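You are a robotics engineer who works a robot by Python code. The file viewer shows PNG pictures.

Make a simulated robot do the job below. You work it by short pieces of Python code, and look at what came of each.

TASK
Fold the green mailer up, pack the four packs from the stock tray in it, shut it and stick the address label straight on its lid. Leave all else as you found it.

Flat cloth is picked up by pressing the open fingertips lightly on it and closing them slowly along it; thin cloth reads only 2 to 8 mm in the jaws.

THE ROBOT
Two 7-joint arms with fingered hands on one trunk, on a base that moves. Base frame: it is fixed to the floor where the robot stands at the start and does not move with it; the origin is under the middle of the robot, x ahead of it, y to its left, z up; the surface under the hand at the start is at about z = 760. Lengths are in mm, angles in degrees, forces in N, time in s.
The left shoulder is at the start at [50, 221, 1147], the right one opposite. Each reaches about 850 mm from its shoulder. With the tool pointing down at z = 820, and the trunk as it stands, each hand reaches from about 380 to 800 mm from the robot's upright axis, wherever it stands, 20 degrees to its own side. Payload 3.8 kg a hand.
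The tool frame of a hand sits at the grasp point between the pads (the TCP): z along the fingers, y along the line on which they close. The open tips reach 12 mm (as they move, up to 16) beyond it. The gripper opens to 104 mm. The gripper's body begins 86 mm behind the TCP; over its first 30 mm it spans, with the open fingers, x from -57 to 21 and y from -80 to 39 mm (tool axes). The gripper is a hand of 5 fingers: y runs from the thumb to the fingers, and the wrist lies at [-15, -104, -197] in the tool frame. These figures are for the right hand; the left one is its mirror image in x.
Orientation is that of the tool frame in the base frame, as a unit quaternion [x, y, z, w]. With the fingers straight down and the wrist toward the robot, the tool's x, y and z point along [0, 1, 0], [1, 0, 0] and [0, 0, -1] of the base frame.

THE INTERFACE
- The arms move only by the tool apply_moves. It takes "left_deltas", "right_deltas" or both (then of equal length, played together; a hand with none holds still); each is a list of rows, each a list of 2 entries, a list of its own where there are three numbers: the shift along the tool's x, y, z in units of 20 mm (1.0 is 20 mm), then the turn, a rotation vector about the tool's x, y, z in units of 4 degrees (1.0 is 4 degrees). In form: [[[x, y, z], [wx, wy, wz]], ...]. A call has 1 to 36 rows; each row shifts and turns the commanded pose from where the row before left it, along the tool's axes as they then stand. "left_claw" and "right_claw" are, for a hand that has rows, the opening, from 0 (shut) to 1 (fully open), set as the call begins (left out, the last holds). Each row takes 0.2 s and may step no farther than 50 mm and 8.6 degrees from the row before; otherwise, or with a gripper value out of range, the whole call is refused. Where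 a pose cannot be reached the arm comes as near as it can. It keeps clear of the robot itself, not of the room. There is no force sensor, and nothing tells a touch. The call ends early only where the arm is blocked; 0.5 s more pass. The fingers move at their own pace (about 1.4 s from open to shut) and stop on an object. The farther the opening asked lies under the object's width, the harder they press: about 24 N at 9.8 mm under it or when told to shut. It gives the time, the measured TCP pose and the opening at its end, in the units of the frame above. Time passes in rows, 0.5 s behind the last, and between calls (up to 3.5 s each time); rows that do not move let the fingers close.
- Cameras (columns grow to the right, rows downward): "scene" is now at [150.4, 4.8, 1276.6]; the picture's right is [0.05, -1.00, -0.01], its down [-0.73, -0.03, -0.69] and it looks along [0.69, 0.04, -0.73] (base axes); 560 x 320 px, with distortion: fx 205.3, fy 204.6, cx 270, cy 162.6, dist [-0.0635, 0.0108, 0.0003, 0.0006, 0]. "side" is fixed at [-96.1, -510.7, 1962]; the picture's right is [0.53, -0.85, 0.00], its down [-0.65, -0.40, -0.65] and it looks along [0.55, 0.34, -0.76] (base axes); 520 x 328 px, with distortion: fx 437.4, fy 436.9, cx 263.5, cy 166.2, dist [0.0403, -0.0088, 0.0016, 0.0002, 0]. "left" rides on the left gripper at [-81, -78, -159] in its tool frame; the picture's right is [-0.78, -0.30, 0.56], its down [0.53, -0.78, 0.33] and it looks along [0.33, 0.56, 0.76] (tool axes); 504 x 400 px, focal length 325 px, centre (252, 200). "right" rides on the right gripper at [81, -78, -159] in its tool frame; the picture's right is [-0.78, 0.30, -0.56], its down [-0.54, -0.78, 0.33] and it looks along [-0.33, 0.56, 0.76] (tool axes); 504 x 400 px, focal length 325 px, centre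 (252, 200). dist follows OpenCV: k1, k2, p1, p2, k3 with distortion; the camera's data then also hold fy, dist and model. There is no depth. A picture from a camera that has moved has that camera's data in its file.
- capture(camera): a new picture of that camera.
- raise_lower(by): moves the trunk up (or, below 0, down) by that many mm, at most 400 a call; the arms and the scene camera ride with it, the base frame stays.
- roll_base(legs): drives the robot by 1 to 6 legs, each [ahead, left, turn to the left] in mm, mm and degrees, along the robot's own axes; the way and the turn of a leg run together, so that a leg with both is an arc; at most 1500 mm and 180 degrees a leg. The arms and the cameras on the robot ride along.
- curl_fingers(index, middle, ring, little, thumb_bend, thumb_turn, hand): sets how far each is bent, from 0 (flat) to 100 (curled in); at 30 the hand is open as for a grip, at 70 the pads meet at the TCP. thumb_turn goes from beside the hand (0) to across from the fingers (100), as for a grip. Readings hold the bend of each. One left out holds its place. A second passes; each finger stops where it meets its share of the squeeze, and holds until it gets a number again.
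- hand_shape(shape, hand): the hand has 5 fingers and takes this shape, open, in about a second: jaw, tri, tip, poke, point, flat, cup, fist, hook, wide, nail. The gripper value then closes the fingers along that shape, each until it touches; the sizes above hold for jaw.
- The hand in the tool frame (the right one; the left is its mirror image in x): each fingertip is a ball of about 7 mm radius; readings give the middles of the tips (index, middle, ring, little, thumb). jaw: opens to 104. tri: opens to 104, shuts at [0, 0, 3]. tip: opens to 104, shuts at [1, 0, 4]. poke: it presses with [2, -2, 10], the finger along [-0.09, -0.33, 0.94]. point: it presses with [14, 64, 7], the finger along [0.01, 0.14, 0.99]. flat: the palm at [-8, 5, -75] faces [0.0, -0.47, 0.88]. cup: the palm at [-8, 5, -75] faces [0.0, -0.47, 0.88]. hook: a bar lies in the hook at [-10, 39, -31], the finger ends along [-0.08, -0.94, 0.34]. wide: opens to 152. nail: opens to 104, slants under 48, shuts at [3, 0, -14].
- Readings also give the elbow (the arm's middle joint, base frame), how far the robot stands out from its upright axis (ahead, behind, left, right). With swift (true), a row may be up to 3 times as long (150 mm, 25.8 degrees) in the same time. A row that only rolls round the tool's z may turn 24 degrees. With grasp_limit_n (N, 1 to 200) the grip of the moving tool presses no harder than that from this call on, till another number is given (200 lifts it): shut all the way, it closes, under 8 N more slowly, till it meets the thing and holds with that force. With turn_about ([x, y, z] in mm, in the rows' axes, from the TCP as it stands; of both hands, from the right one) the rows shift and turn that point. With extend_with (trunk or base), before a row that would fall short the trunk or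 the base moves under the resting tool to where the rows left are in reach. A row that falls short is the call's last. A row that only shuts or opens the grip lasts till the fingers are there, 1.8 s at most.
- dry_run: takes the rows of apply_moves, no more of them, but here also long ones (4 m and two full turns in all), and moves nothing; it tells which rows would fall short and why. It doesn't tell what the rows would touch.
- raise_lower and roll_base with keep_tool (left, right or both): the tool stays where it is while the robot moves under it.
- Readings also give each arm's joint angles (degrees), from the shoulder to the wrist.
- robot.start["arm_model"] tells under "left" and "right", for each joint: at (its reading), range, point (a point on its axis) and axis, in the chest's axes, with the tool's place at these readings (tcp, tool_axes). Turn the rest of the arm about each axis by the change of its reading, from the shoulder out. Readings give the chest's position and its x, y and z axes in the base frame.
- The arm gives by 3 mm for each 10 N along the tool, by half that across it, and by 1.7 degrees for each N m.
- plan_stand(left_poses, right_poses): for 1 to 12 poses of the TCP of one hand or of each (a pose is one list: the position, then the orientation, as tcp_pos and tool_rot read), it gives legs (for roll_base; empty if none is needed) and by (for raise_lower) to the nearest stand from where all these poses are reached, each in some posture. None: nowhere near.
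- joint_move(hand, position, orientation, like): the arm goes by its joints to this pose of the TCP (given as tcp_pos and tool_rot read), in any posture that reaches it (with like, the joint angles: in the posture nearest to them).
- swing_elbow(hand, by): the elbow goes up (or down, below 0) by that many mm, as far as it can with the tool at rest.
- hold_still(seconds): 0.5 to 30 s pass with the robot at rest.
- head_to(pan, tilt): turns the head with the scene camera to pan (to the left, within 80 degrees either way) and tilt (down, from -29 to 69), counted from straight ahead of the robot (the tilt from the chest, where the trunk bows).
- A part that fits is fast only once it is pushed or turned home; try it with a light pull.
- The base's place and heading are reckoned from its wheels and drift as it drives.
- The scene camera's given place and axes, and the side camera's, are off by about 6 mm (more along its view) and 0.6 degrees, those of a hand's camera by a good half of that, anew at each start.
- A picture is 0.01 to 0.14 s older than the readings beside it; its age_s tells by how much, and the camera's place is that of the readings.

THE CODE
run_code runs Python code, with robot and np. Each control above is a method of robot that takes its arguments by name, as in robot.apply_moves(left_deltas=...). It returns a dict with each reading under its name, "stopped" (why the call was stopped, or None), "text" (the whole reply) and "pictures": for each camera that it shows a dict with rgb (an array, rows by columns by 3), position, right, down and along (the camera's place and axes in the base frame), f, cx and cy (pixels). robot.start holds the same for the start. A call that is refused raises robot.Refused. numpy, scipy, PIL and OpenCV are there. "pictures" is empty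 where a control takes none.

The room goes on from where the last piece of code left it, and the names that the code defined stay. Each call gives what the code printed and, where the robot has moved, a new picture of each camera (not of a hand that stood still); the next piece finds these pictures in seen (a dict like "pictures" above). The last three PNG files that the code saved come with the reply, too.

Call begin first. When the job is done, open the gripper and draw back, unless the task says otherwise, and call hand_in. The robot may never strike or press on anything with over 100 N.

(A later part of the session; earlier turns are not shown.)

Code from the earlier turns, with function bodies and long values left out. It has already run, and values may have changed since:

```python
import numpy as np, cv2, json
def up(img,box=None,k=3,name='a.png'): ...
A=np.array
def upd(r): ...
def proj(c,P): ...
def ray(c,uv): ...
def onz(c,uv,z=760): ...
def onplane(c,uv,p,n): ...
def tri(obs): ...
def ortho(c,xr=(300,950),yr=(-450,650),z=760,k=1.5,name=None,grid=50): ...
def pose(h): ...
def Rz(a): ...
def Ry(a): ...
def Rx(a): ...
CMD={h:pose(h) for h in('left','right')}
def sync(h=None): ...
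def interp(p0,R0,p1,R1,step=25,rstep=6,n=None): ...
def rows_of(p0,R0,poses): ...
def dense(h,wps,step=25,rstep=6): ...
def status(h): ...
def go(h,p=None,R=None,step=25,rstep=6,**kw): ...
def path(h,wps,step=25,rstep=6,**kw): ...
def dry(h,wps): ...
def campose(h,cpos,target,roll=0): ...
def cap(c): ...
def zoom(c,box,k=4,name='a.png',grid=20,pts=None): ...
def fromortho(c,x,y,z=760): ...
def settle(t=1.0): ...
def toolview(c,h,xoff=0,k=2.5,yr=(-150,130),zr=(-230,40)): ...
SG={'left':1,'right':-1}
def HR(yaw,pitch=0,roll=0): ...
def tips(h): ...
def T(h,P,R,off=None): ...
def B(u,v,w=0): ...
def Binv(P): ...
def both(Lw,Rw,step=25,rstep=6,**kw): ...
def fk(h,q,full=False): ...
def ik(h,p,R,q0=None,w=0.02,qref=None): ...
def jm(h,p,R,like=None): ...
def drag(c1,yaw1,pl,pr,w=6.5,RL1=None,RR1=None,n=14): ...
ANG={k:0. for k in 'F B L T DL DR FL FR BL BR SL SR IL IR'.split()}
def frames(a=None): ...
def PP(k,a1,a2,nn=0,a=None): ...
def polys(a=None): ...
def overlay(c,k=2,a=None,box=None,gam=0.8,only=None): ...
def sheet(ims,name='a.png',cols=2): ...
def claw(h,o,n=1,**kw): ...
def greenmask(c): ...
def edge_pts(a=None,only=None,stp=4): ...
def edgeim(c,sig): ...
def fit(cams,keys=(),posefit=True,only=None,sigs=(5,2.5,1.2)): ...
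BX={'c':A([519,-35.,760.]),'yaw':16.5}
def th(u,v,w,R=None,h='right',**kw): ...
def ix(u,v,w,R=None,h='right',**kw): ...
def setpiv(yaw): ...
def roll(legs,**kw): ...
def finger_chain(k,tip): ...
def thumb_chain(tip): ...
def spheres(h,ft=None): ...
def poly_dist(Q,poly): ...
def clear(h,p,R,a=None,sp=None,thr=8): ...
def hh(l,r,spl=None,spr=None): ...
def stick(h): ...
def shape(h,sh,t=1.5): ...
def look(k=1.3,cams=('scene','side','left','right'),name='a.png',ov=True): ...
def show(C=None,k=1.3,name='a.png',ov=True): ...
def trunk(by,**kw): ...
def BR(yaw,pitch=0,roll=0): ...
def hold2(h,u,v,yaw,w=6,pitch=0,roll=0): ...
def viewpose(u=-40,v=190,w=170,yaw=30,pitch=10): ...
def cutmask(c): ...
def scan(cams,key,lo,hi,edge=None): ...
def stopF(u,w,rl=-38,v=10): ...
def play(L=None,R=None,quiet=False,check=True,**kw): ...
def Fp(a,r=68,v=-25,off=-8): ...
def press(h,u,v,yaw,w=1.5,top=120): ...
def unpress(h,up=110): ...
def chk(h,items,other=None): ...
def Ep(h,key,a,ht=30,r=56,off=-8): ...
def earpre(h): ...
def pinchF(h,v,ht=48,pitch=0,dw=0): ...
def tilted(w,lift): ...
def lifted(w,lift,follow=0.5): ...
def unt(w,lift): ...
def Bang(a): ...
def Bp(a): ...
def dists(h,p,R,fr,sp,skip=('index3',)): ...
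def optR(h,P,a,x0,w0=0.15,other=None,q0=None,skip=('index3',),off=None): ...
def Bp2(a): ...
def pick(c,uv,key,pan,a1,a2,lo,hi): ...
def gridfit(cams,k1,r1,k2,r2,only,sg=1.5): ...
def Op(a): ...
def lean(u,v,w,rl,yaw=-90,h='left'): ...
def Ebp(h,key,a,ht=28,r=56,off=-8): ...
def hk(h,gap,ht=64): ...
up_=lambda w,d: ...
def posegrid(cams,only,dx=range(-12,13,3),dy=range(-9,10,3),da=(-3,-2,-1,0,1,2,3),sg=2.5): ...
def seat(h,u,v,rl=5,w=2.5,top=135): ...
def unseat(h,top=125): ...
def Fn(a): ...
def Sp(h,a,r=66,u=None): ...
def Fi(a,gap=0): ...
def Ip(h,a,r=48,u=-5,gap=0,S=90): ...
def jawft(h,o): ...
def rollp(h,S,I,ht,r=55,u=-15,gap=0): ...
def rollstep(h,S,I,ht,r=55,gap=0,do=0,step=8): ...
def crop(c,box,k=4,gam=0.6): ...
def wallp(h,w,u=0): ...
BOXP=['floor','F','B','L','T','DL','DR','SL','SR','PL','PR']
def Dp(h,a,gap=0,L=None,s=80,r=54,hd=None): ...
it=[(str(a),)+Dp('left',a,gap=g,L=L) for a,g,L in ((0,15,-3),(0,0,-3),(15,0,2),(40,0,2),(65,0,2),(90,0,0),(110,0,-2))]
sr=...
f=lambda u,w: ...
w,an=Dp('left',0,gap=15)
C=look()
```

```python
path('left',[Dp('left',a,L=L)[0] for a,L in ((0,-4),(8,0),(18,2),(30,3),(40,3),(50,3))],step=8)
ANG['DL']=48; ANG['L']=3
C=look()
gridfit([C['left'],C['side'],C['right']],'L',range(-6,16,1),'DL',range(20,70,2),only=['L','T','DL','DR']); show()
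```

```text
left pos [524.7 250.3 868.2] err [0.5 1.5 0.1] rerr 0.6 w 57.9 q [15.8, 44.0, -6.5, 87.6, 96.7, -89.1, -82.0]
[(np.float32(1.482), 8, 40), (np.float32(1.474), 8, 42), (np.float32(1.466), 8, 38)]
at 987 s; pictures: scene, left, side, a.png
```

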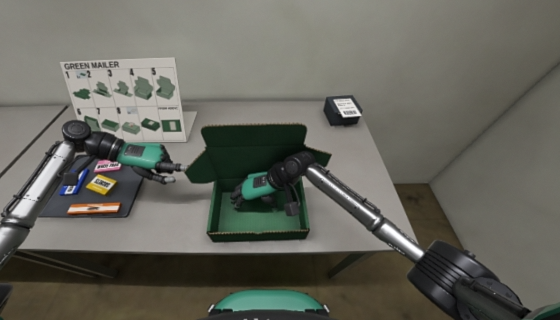

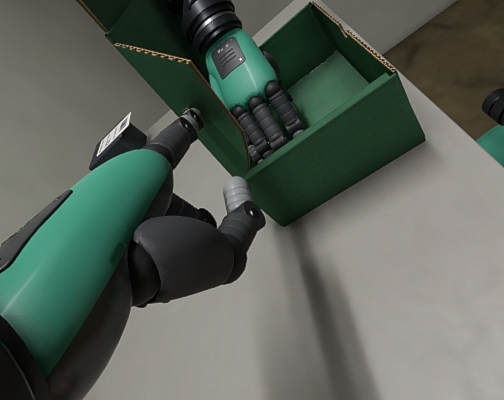

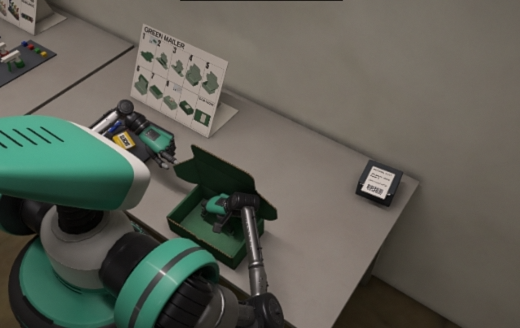

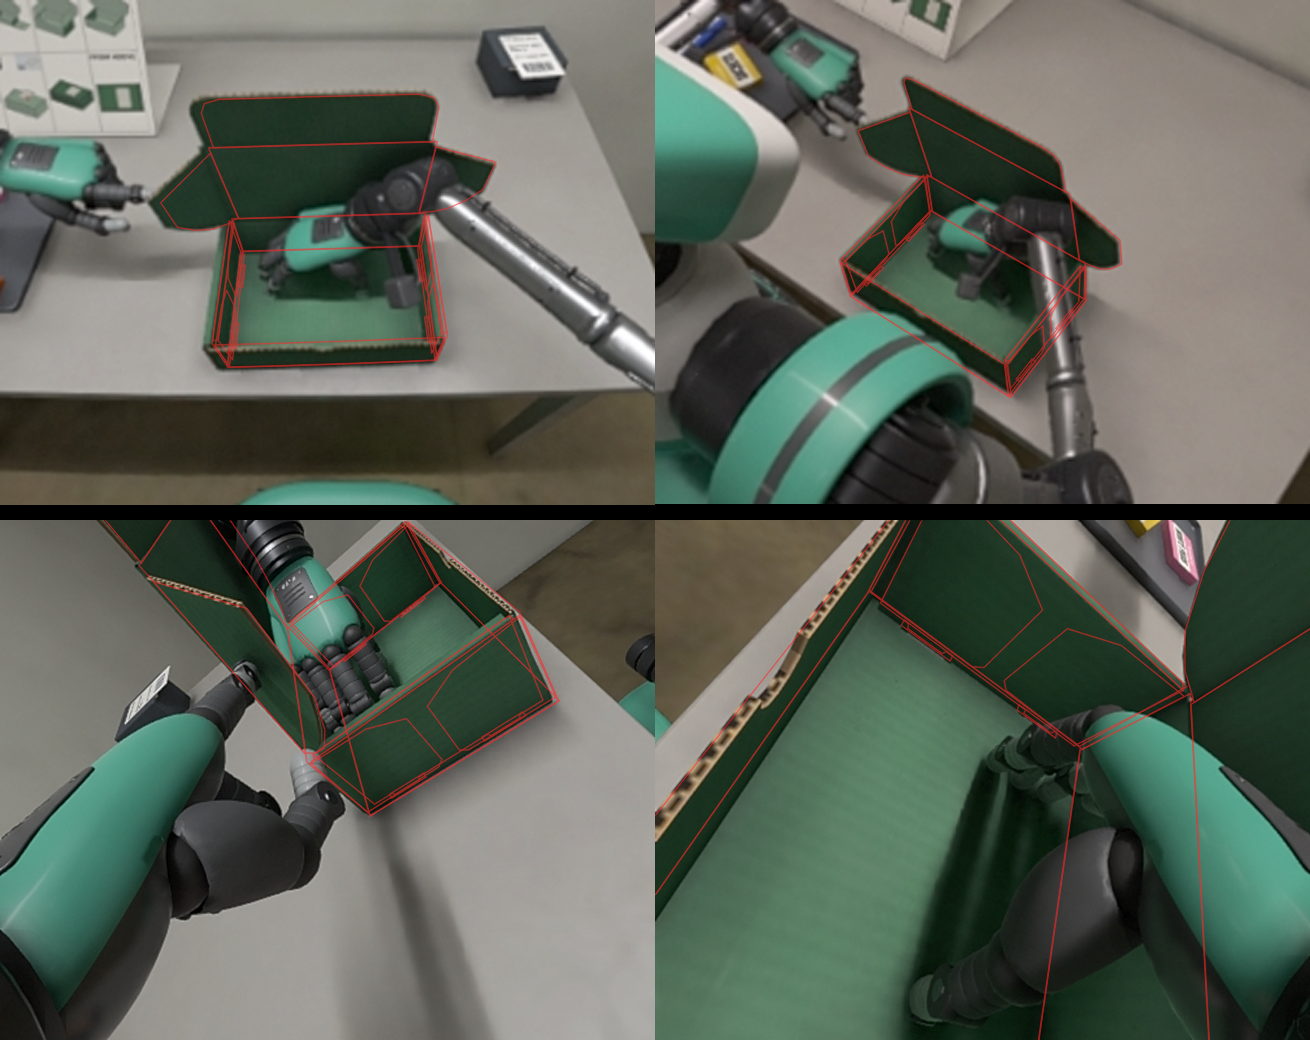

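```python
path('left',[Dp('left',a,L=L,r=52)[0] for a,L in ((50,8),(62,8),(75,7),(88,6),(98,5),(106,5))],step=8)
ANG['DL']=104; ANG['L']=6
C=look()
gridfit([C['left'],C['side'],C['right']],'L',range(-6,16,1),'DL',range(80,120,1),only=['L','T','DL','DR']); show()
```

```text
left pos [477.4 198.1 859.3] err [ 0.2 -0.2  0. ] rerr 0.3 w 49.3 q [-9.3, 40.1, 5.3, 110.2, 92.0, -68.5, -67.9]
[(np.float32(1.467), 1, 104), (np.float32(1.467), 1, 105), (np.float32(1.465), 1, 103)]
at 992 s; pictures: scene, left, side, a.png
```

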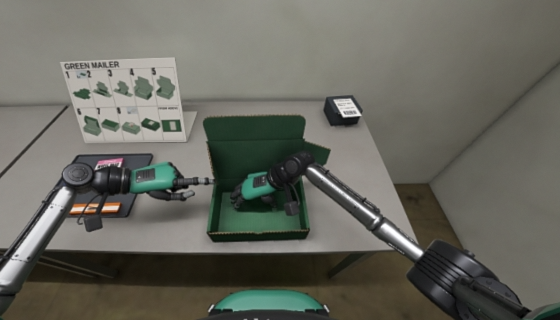

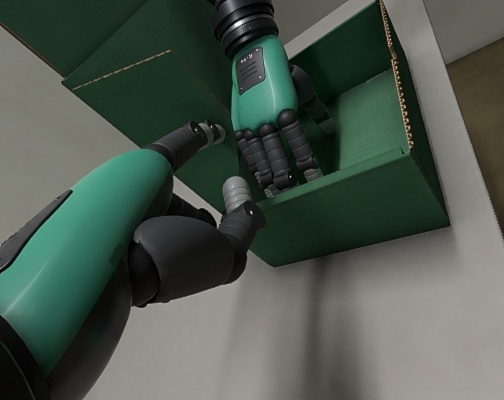

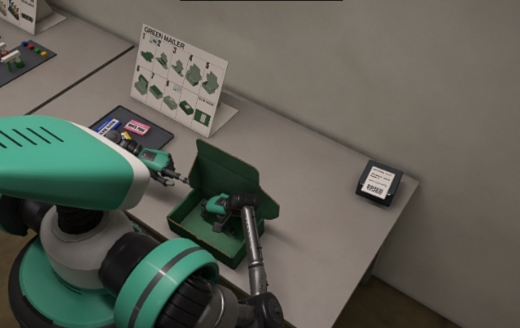

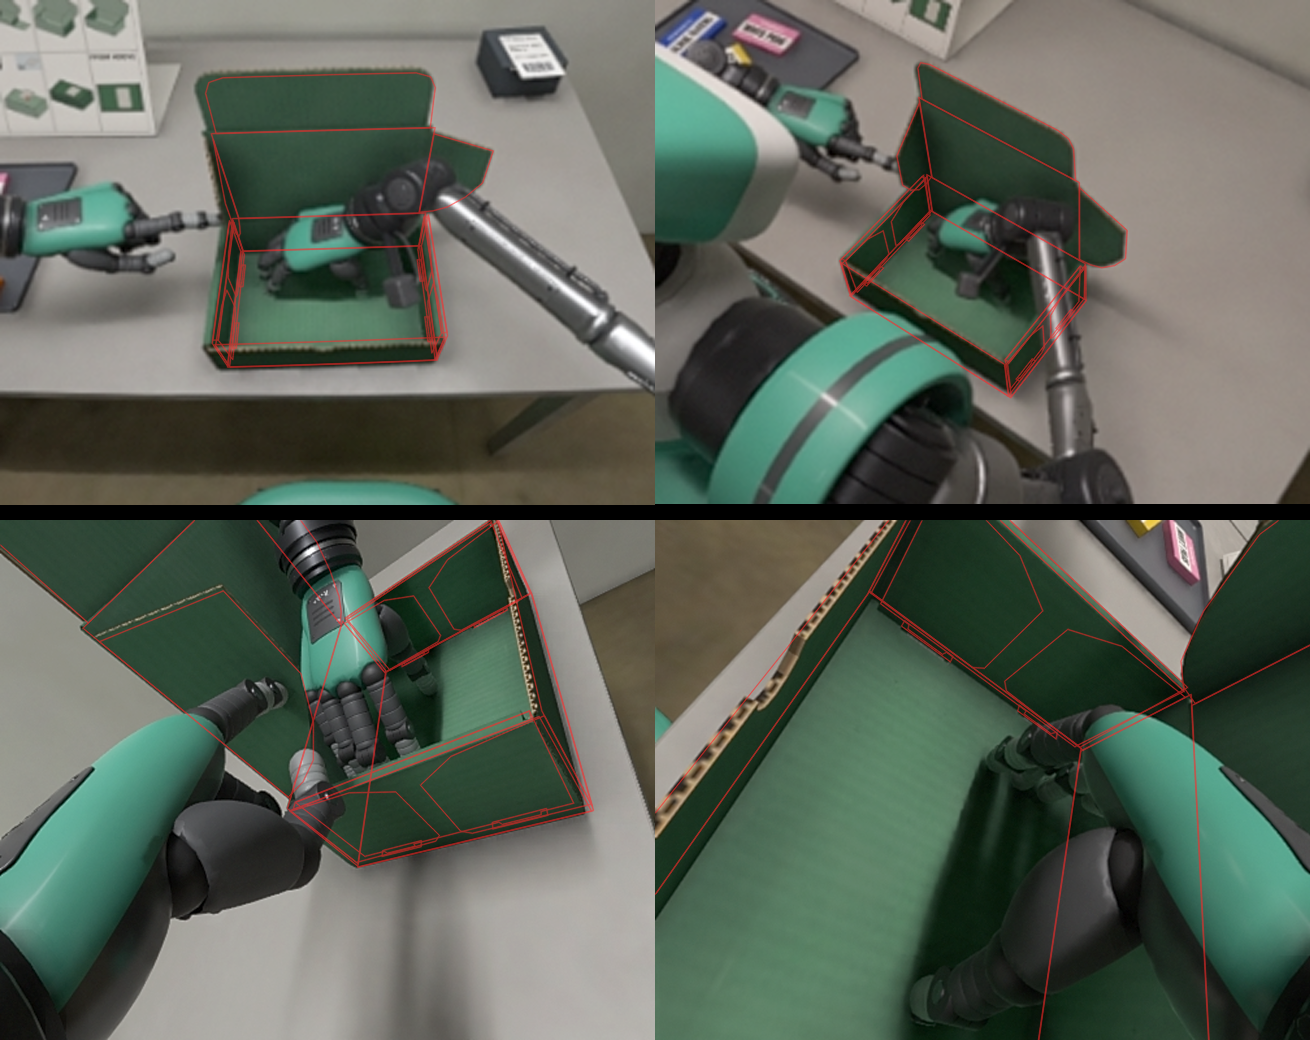

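```python
path('left',[Dp('left',a,L=1,r=50)[0] for a in (98,88,78)]+[Dp('left',78,L=1,r=50,gap=35)[0]],step=8)
settle(1.5)
C=look()
gridfit([C['left'],C['side'],C['right']],'L',range(-6,16,1),'DL',range(55,100,1),only=['L','T','DL','DR']); 
for n in ('left','right','side'): gridfit([C[n]],'L',[ANG['L']],'DL',range(55,100,1),only=['DL'])
show()
```

```text
left pos [510.2 258.6 864. ] err [ 0.1 -0.3 -0.9] rerr 0.2 w 50.4 q [4.4, 44.4, 2.1, 93.6, 99.0, -82.2, -79.0]
[(np.float32(1.376), -1, 81), (np.float32(1.376), -1, 80), (np.float32(1.374), -1, 79)]
[(np.float32(0.925), -1.0, 82), (np.float32(0.922), -1.0, 81), (np.float32(0.917), -1.0, 83)]
[(np.float32(0.297), -1.0, 72), (np.float32(0.296), -1.0, 71), (np.float32(0.296), -1.0, 73)]
[(np.float32(0.914), -1.0, 75), (np.float32(0.913), -1.0, 76), (np.float32(0.912), -1.0, 74)]
at 999 s; pictures: scene, left, side, a.png
```

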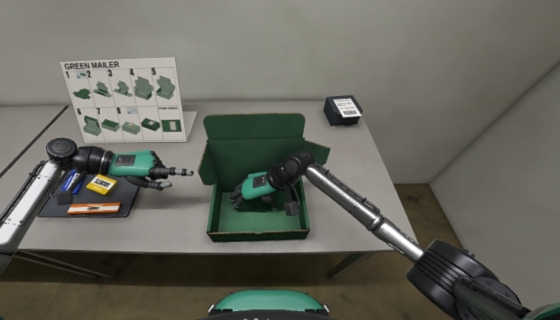

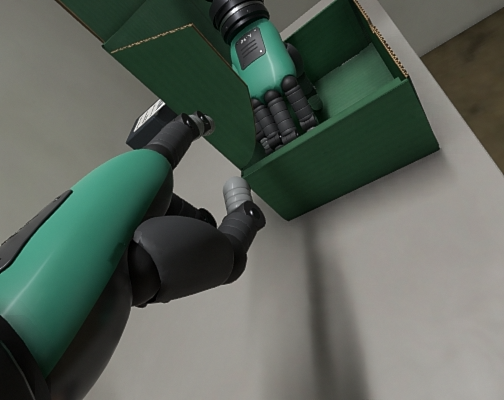

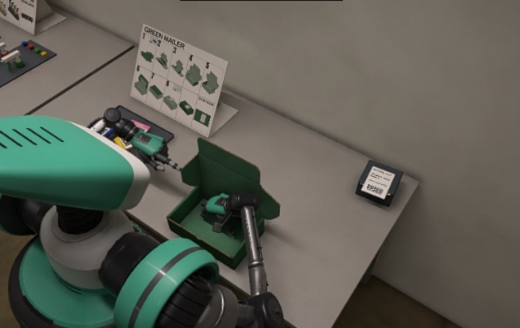

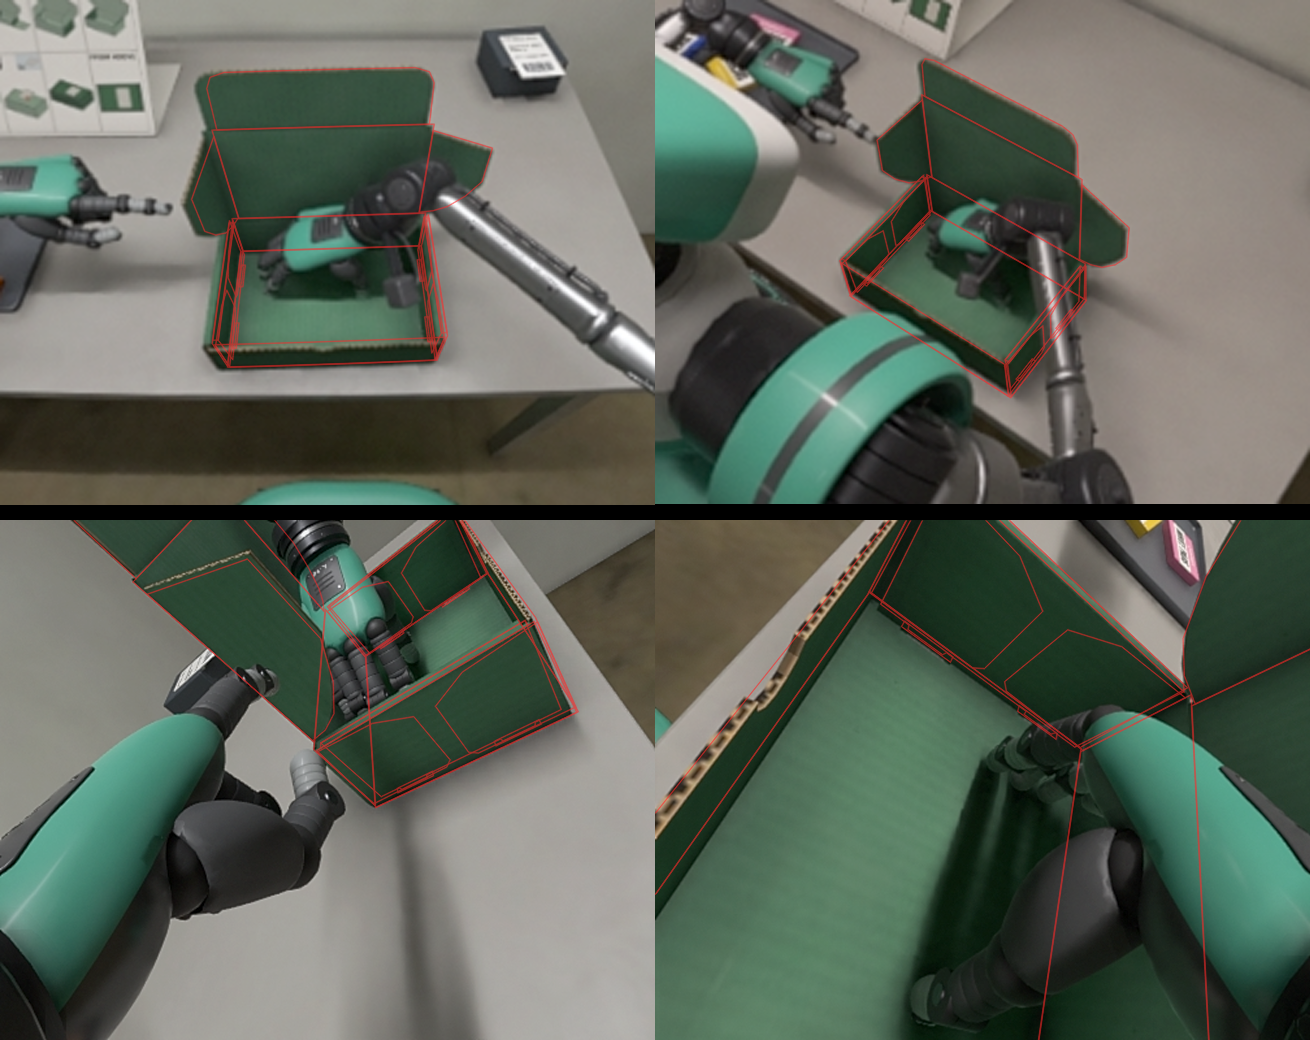

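```python
path('left',[Dp('left',a,L=0,r=50,s=85)[0] for a in (80,92,102,110)],step=8,quiet=True); settle(1.5)
path('left',[Dp('left',a,L=0,r=50,s=85)[0] for a in (100,90,82)]+[Dp('left',82,L=0,r=50,gap=35)[0],T('left',B(-25,150,190),BR(-80,5))],step=8)
settle(1)
C=look()
for n in ('left','scene','side'): gridfit([C[n]],'L',[-2,-1,0,1],'DL',range(65,100,1),only=['DL','L'])
ANG['DL']=85; show()
```

```text
left pos [439.1 253.1 915.9] err [ 0.1 -1.3 -0.4] rerr 0.4 w 51.2 q [-13.2, 53.5, 14.1, 120.6, 92.7, -80.2, -60.1]
[(np.float32(0.69), 1, 85), (np.float32(0.689), 0, 86), (np.float32(0.689), 1, 84)]
[(np.float32(0.707), 1, 75), (np.float32(0.707), 1, 74), (np.float32(0.706), 1, 76)]
[(np.float32(0.74), 0, 84), (np.float32(0.74), 0, 83), (np.float32(0.74), 0, 85)]
at 1012 s; pictures: scene, left, side, a.png
```

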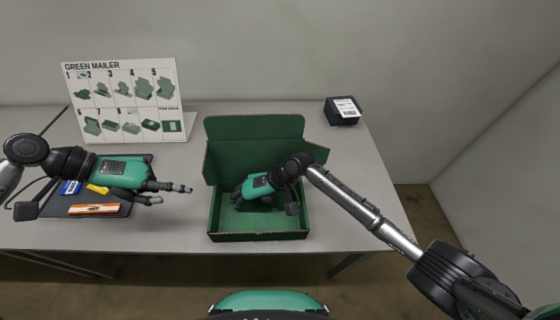

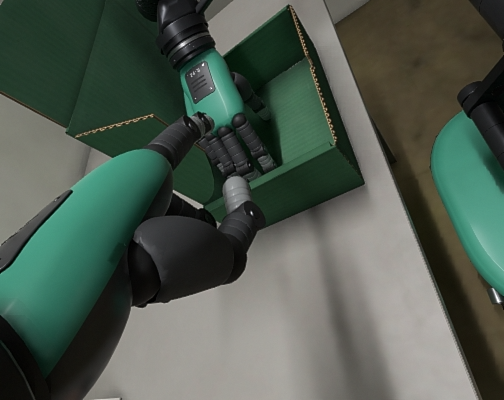

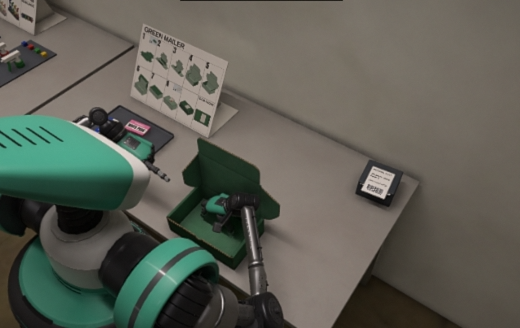

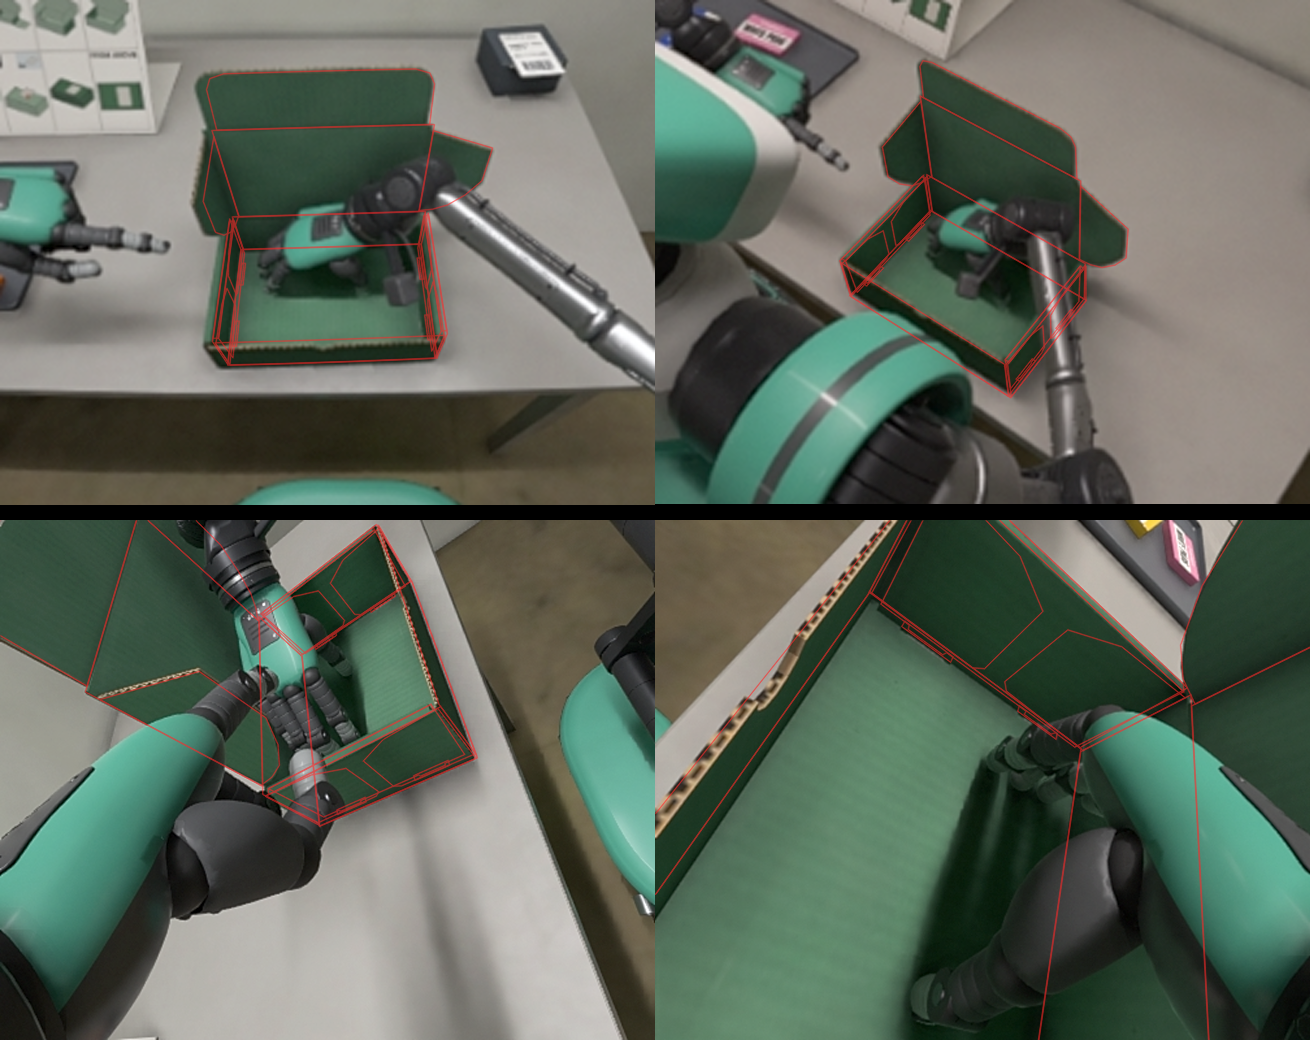

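```python
ANG['L']=0
p,R=CMD['right']; path('right',[(p+A([0,0,15]),R),(p+Rz(BX['yaw']).apply([-22,0,30]),R),(p+Rz(BX['yaw']).apply([-30,-20,135]),R),(B(-25,-170,170),BR(80,5))],step=15,quiet=True)
shape('left','jaw'); stick('right')
for u,v,hd,rl in ((16,-30,-90,0),(10,-35,-90,-3),(8,-35,-85,-6),(5,-35,-80,-10),(0,-35,-90,-5)):
    sl=lean(u,v,9,rl,hd,'left'); print(u,v,hd,rl,Binv(sl[0]+sl[1].apply([15,-104,-197])).round(),[{k:v for k,v in clear('left',*sl,{'L':L,'DR':110},thr=25).items() if k not in('floor','table','BR','PR','SR','BL','FR')} for L in (0,8)])
```

```text
left jaw [[-6.3, 55.7, 4.4], [10.6, 58.8, 3.6], [26.9, 60.0, 0.2], [42.8, 56.0, -17.9], [-0.1, -59.4, 2.6]]
right [[11.4, 95.6, -25.2], [-9.5, -7.8, -56.3], [-25.2, -10.1, -63.3], [-36.9, -9.8, -66.3], [18.0, 31.4, -25.5]]
16 -30 -90 0 [ 29.  77. 209.] [{'B': ('little1', 7.9), 'L': ('palm', 3.5), 'T': ('wrist', 13.3), 'DL': ('wrist', -5.7), 'DR': ('little1', 17.2), 'IR': ('little2', 19.8)}, {'B': ('little1', 7.9), 'L': ('wrist', -10.4), 'T': ('wrist', -6.2), 'DL': ('wrist', -7.3), 'DR': ('little1', 15.7), 'IR': ('little2', 19.8)}]
10 -35 -90 -3 [ 33.  72. 208.] [{'B': ('palm', 9.5), 'L': ('wrist', 3.5), 'T': ('wrist', 9.6), 'DL': ('wrist', -1.1), 'DR': ('little1', 16.2), 'IR': ('little2', 14.8)}, {'B': ('palm', 9.5), 'L': ('wrist', -14.7), 'T': ('wrist', -9.3), 'DL': ('wrist', -2.7), 'DR': ('little1', 14.3), 'IR': ('little2', 14.8)}]
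8 -35 -85 -6 [ 32.  74. 206.] [{'B': ('palm', 4.6), 'L': ('palm', 0.9), 'T': ('wrist', 11.2), 'DL': ('wrist', -3.6), 'DR': ('little1', 21.2), 'IR': ('little2', 19.7)}, {'B': ('palm', 4.6), 'L': ('wrist', -13.5), 'T': ('wrist', -7.6), 'DL': ('wrist', -5.1), 'DR': ('little1', 19.6), 'IR': ('little2', 19.7)}]
5 -35 -80 -10 [ 33.  78. 203.] [{'B': ('palm', -0.8), 'L': ('palm', -2.9), 'T': ('wrist', 11.7), 'DL': ('wrist', -7.7), 'IR': ('index3', 22.5)}, {'B': ('palm', -0.8), 'L': ('wrist', -14.0), 'T': ('wrist', -6.5), 'DL': ('wrist', -9.2), 'IR': ('index3', 22.5)}]
0 -35 -90 -5 [ 30.  72. 207.] [{'B': ('palm', 14.6), 'L': ('wrist', 6.6), 'T': ('wrist', 12.8), 'DL': ('wrist', -0.9), 'DR': ('little1', 19.9), 'IR': ('little2', 14.8)}, {'B': ('palm', 14.6), 'L': ('wrist', -11.5), 'T': ('wrist', -6.3), 'DL': ('wrist', -2.5), 'DR': ('little1', 17.2), 'IR': ('little2', 14.8)}]
at 1026 s; pictures: scene, right, left, side
```

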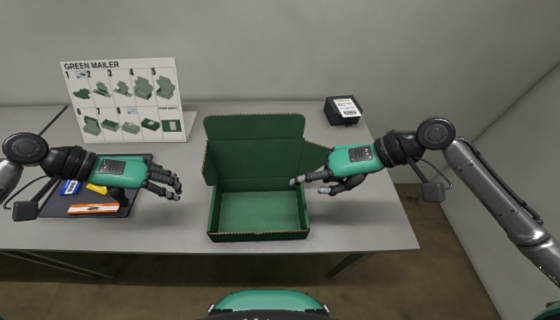

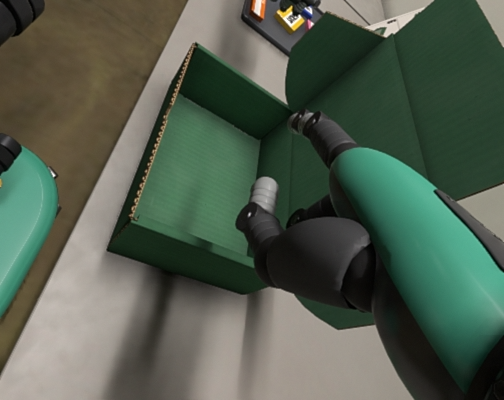

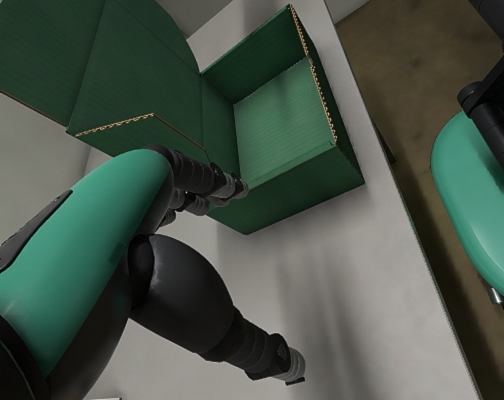

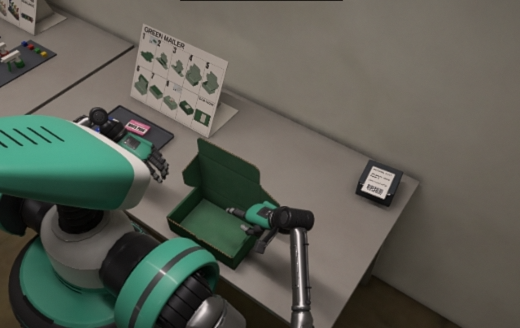

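```python
go('right',*T('right',B(0,-225,175),BR(85,10)),quiet=True)
f=lambda u,w: lean(u,-38,w,0,-90,'left')
path('left',[lean(-55,100,150,0,-90,'left'),lean(-55,-38,140,0,-90,'left'),f(-15,125),f(-15,40),f(13,20)],quiet=True); go('left',*f(13,2.5),step=3); print(Binv(tips('left')).round(1)[[0,1,4]].tolist())
w,an=Dp('right',0,gap=18,L=0)
path('right',[(w[0]+Rz(BX['yaw']).apply([0,-45,0]),w[1]),w],step=15)
C=look()
```

```text
left pos [476.5 -30.9 771.5] err [ 1.9 -2.5  6.1] rerr 1.2 w 95.4 q [24.2, 21.3, -43.7, 94.0, 56.6, -66.4, -47.9]
[[14.7, -97.5, 9.8], [31.2, -97.2, 11.2], [14.7, 19.8, 9.1]]
right pos [ 593.9 -247.1  877.2] err [-1.4  0.8  0. ] rerr 0.4 w 50.5 q [55.0, 26.3, -29.8, 47.1, 84.9, -101.7, -100.1]
at 1041 s; pictures: scene, right, left, side, a.png
```

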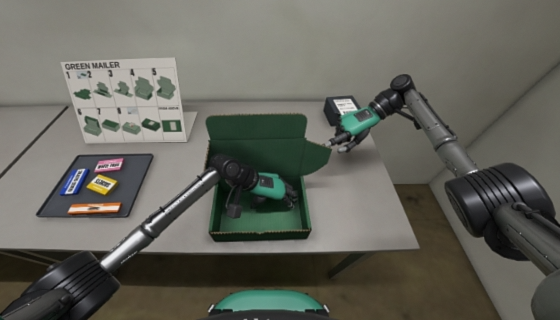

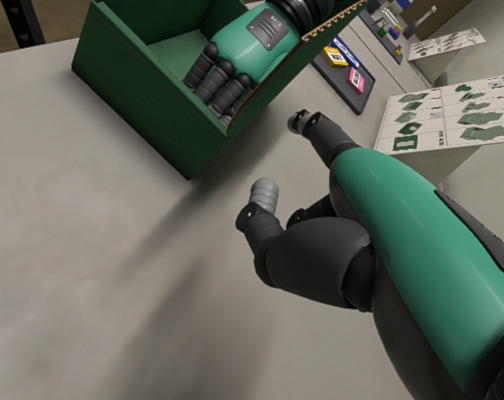

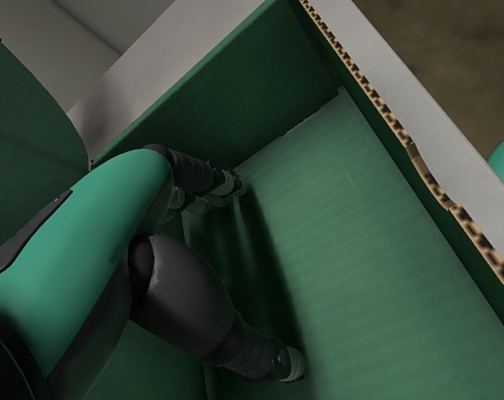

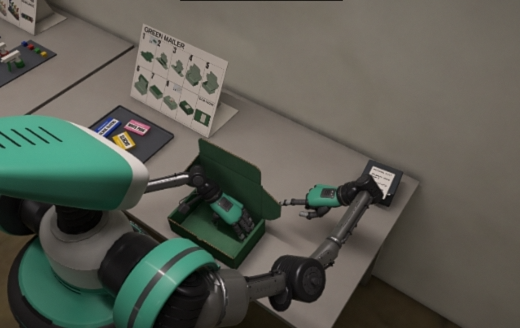

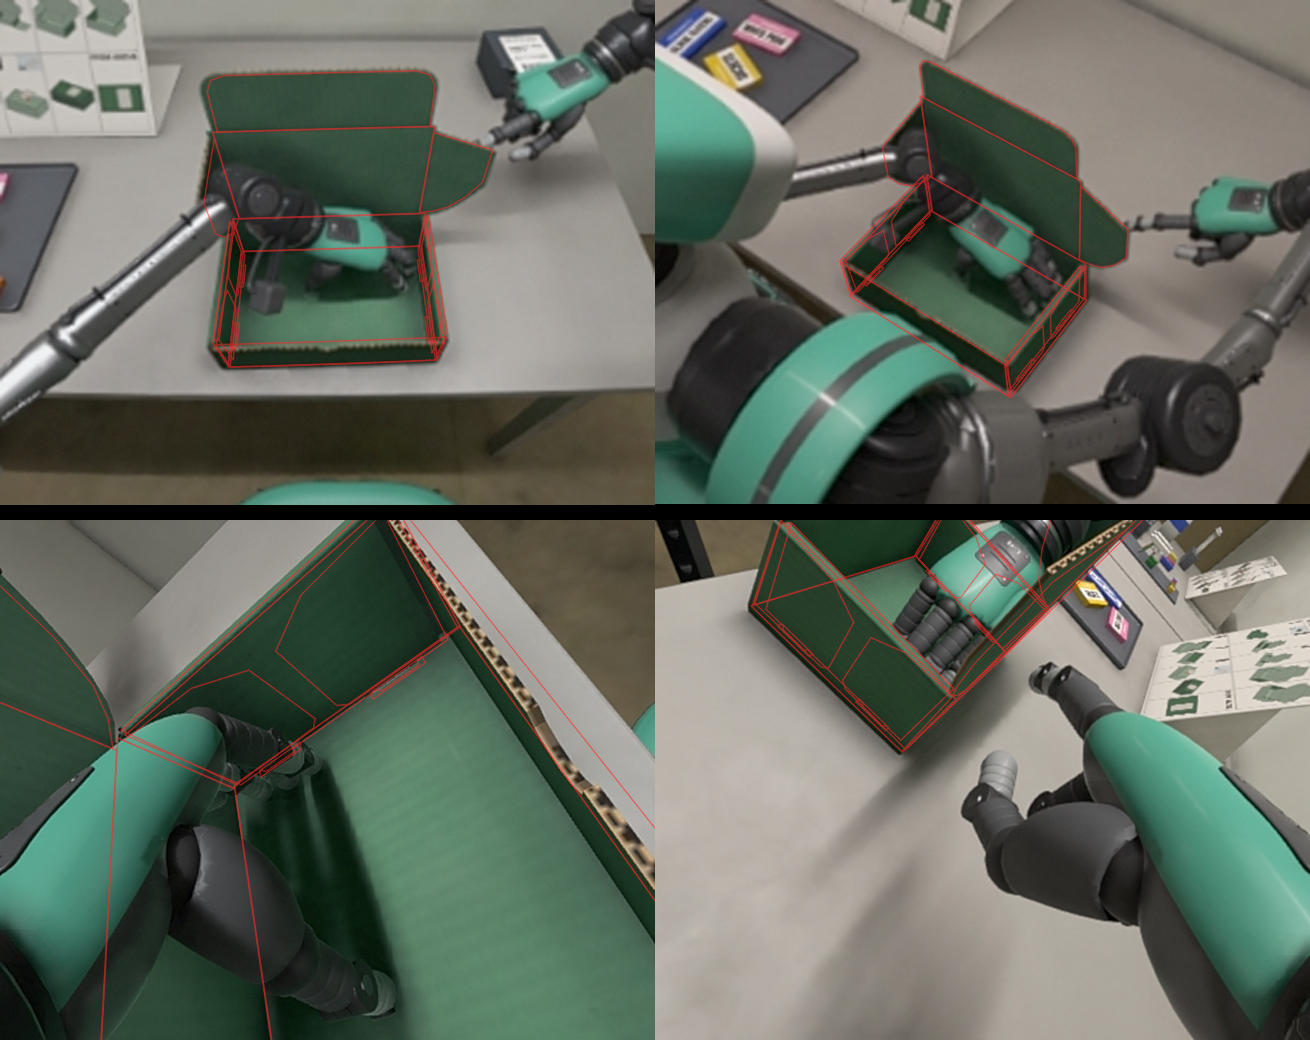

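```python
path('right',[Dp('right',a,L=L)[0] for a,L in ((2,0),(10,3),(18,6),(30,8),(40,8),(50,8))],step=8)
C=look()
gridfit([C['right'],C['side']],'L',range(-4,20,1),'DR',range(20,70,2),only=['L','T','DR']); L_=ANG['L']; show()
if 2<=L_<=12:
    path('right',[Dp('right',a,L=L,r=50,s=84)[0] for a,L in ((52,L_),(62,L_),(75,L_-1),(88,L_-3),(98,L_-5),(108,L_-6))],step=8)
    ANG['DR']=106; ANG['L']=2
    C=look(name='b.png')
    gridfit([C['right'],C['side']],'L',range(-6,16,1),'DR',range(80,120,1),only=['L','T','DR']); show(name='b.png')
```

```text
right pos [ 500.3 -233.2  865.6] err [ 0.5 -0.4  0.9] rerr 0.4 w 47.0 q [21.9, 40.8, -15.9, 87.9, 95.1, -86.5, -79.8]
[(np.float32(1.442), 8, 60), (np.float32(1.436), 8, 58), (np.float32(1.434), 8, 62)]
right pos [ 466.5 -178.8  867.9] err [-2.  -0.7  1.5] rerr 0.4 w 56.9 q [0.3, 41.0, -7.3, 110.4, 88.8, -64.8, -62.3]
[(np.float32(1.321), -1, 110), (np.float32(1.321), -1, 111), (np.float32(1.321), -1, 112)]
at 1051 s; pictures: scene, right, side, a.png, b.png
```

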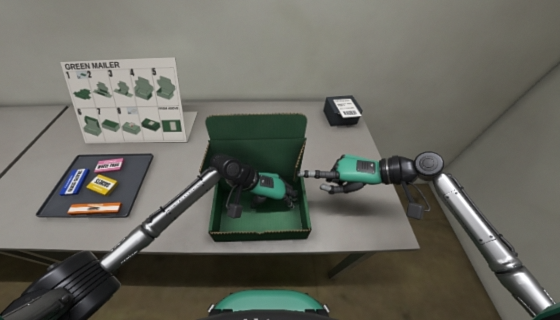

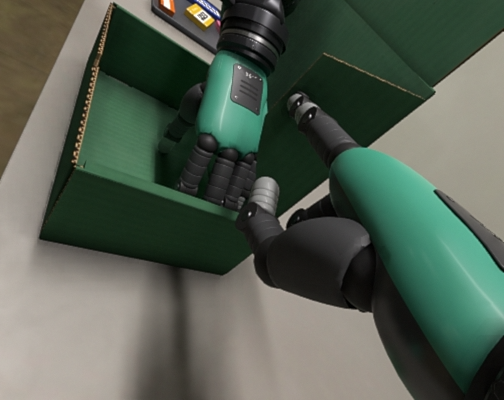

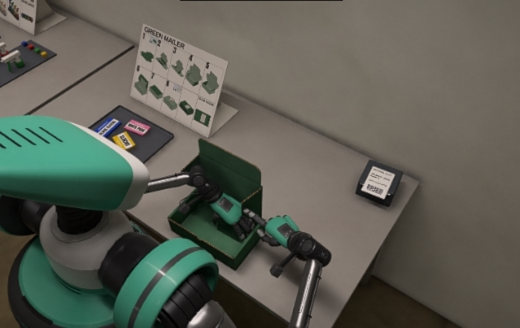

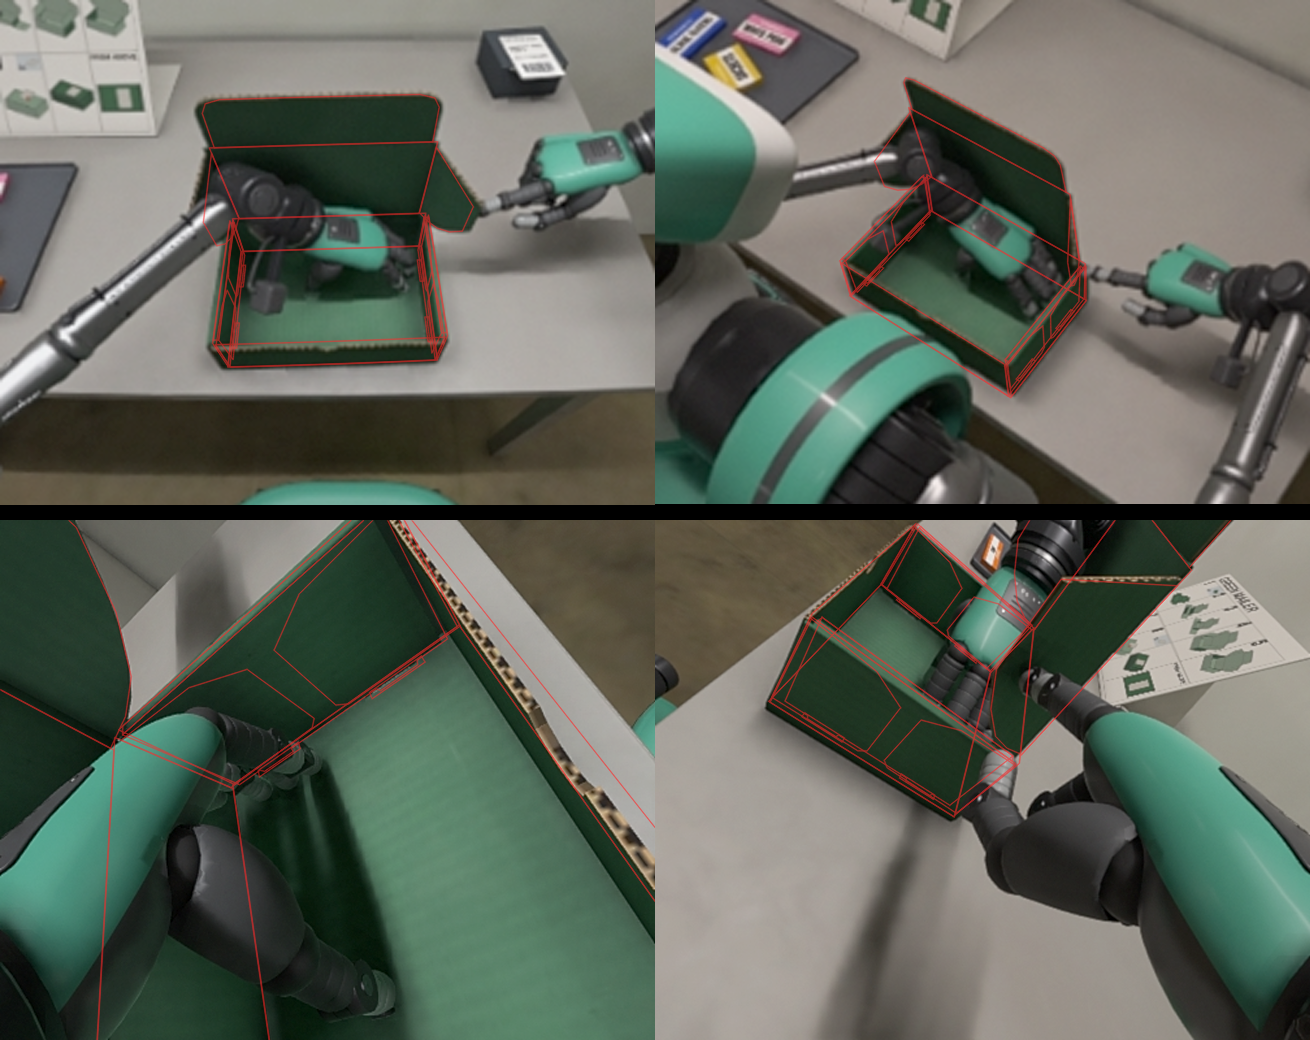

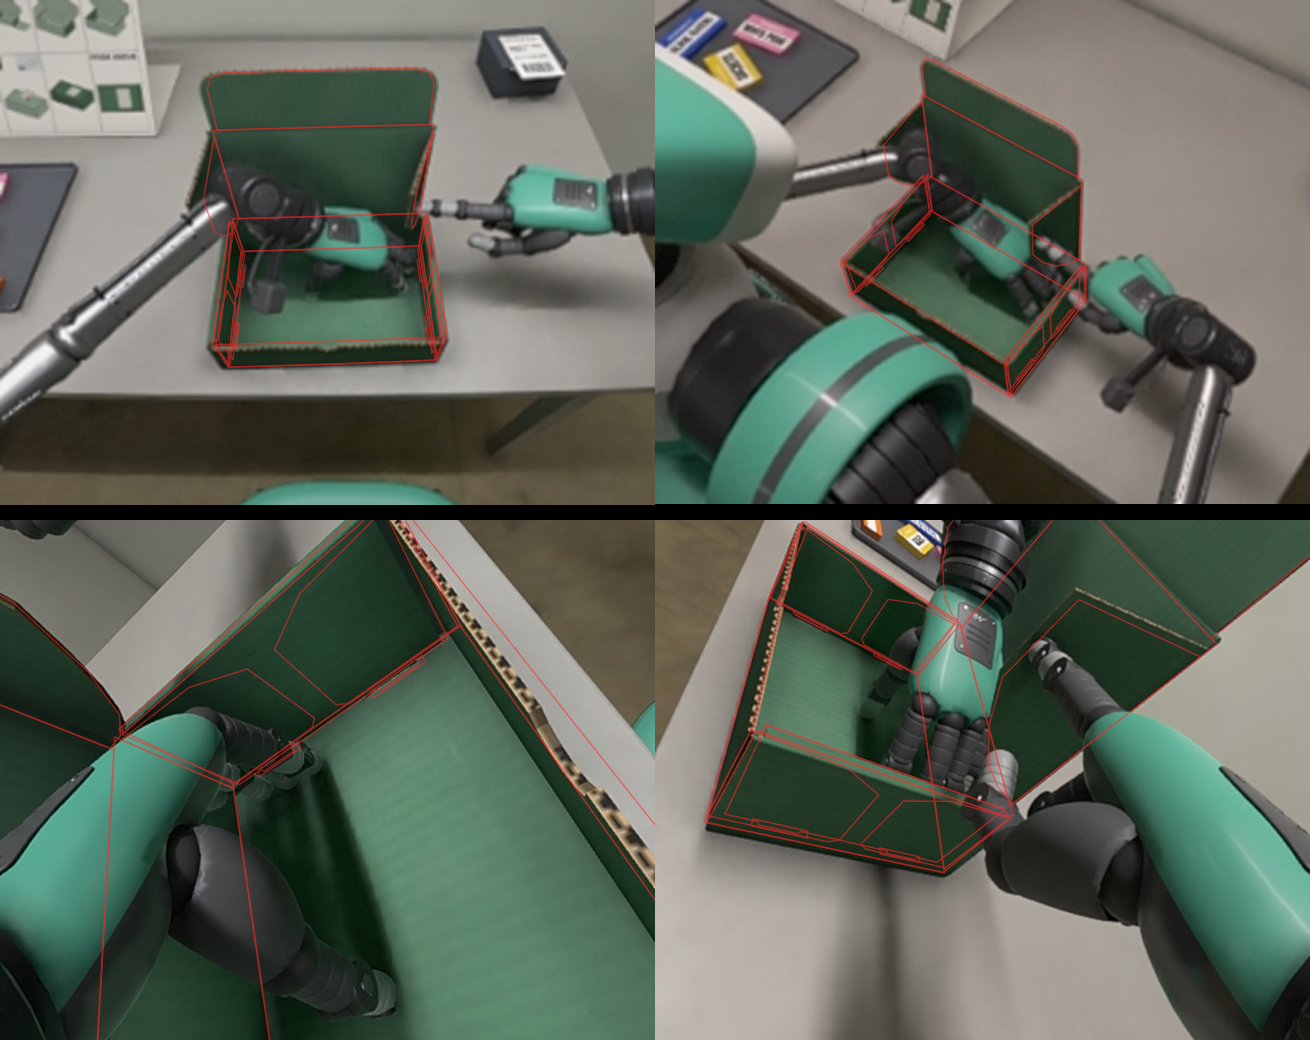

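```python
settle(1)
path('right',[Dp('right',a,L=0,r=50,s=85)[0] for a in (100,90,82)]+[Dp('right',82,L=0,r=50,gap=35)[0],T('right',B(-25,-150,190),BR(80,5))],step=8)
p,R=CMD['left']; path('left',[(p+A([0,0,12]),R),f(-20,30),f(-20,125),lean(-55,-38,140,0,-90,'left'),lean(-55,100,150,0,-90,'left'),(B(-40,230,160),BR(-75,5))],step=15,quiet=True)
settle(1)
C=look(); ANG['DL']=75; ANG['DR']=85
fit([C['left'],C['right']],keys=['B','L','DL','DR','T'],sigs=(2.5,1.2),only=BOXP); show()
```

```text
right pos [ 419.2 -231.9  916.8] err [-1.9  0.5  0.2] rerr 0.5 w 52.2 q [0.9, 54.8, -2.5, 120.1, 90.5, -78.0, -55.6]
fit [461.8   5.6 760. ] -2.17 {'B': 90.9, 'L': -1.5, 'DL': 78.6, 'DR': 86.9, 'T': 0.3}
at 1067 s; pictures: scene, right, left, side, a.png
```

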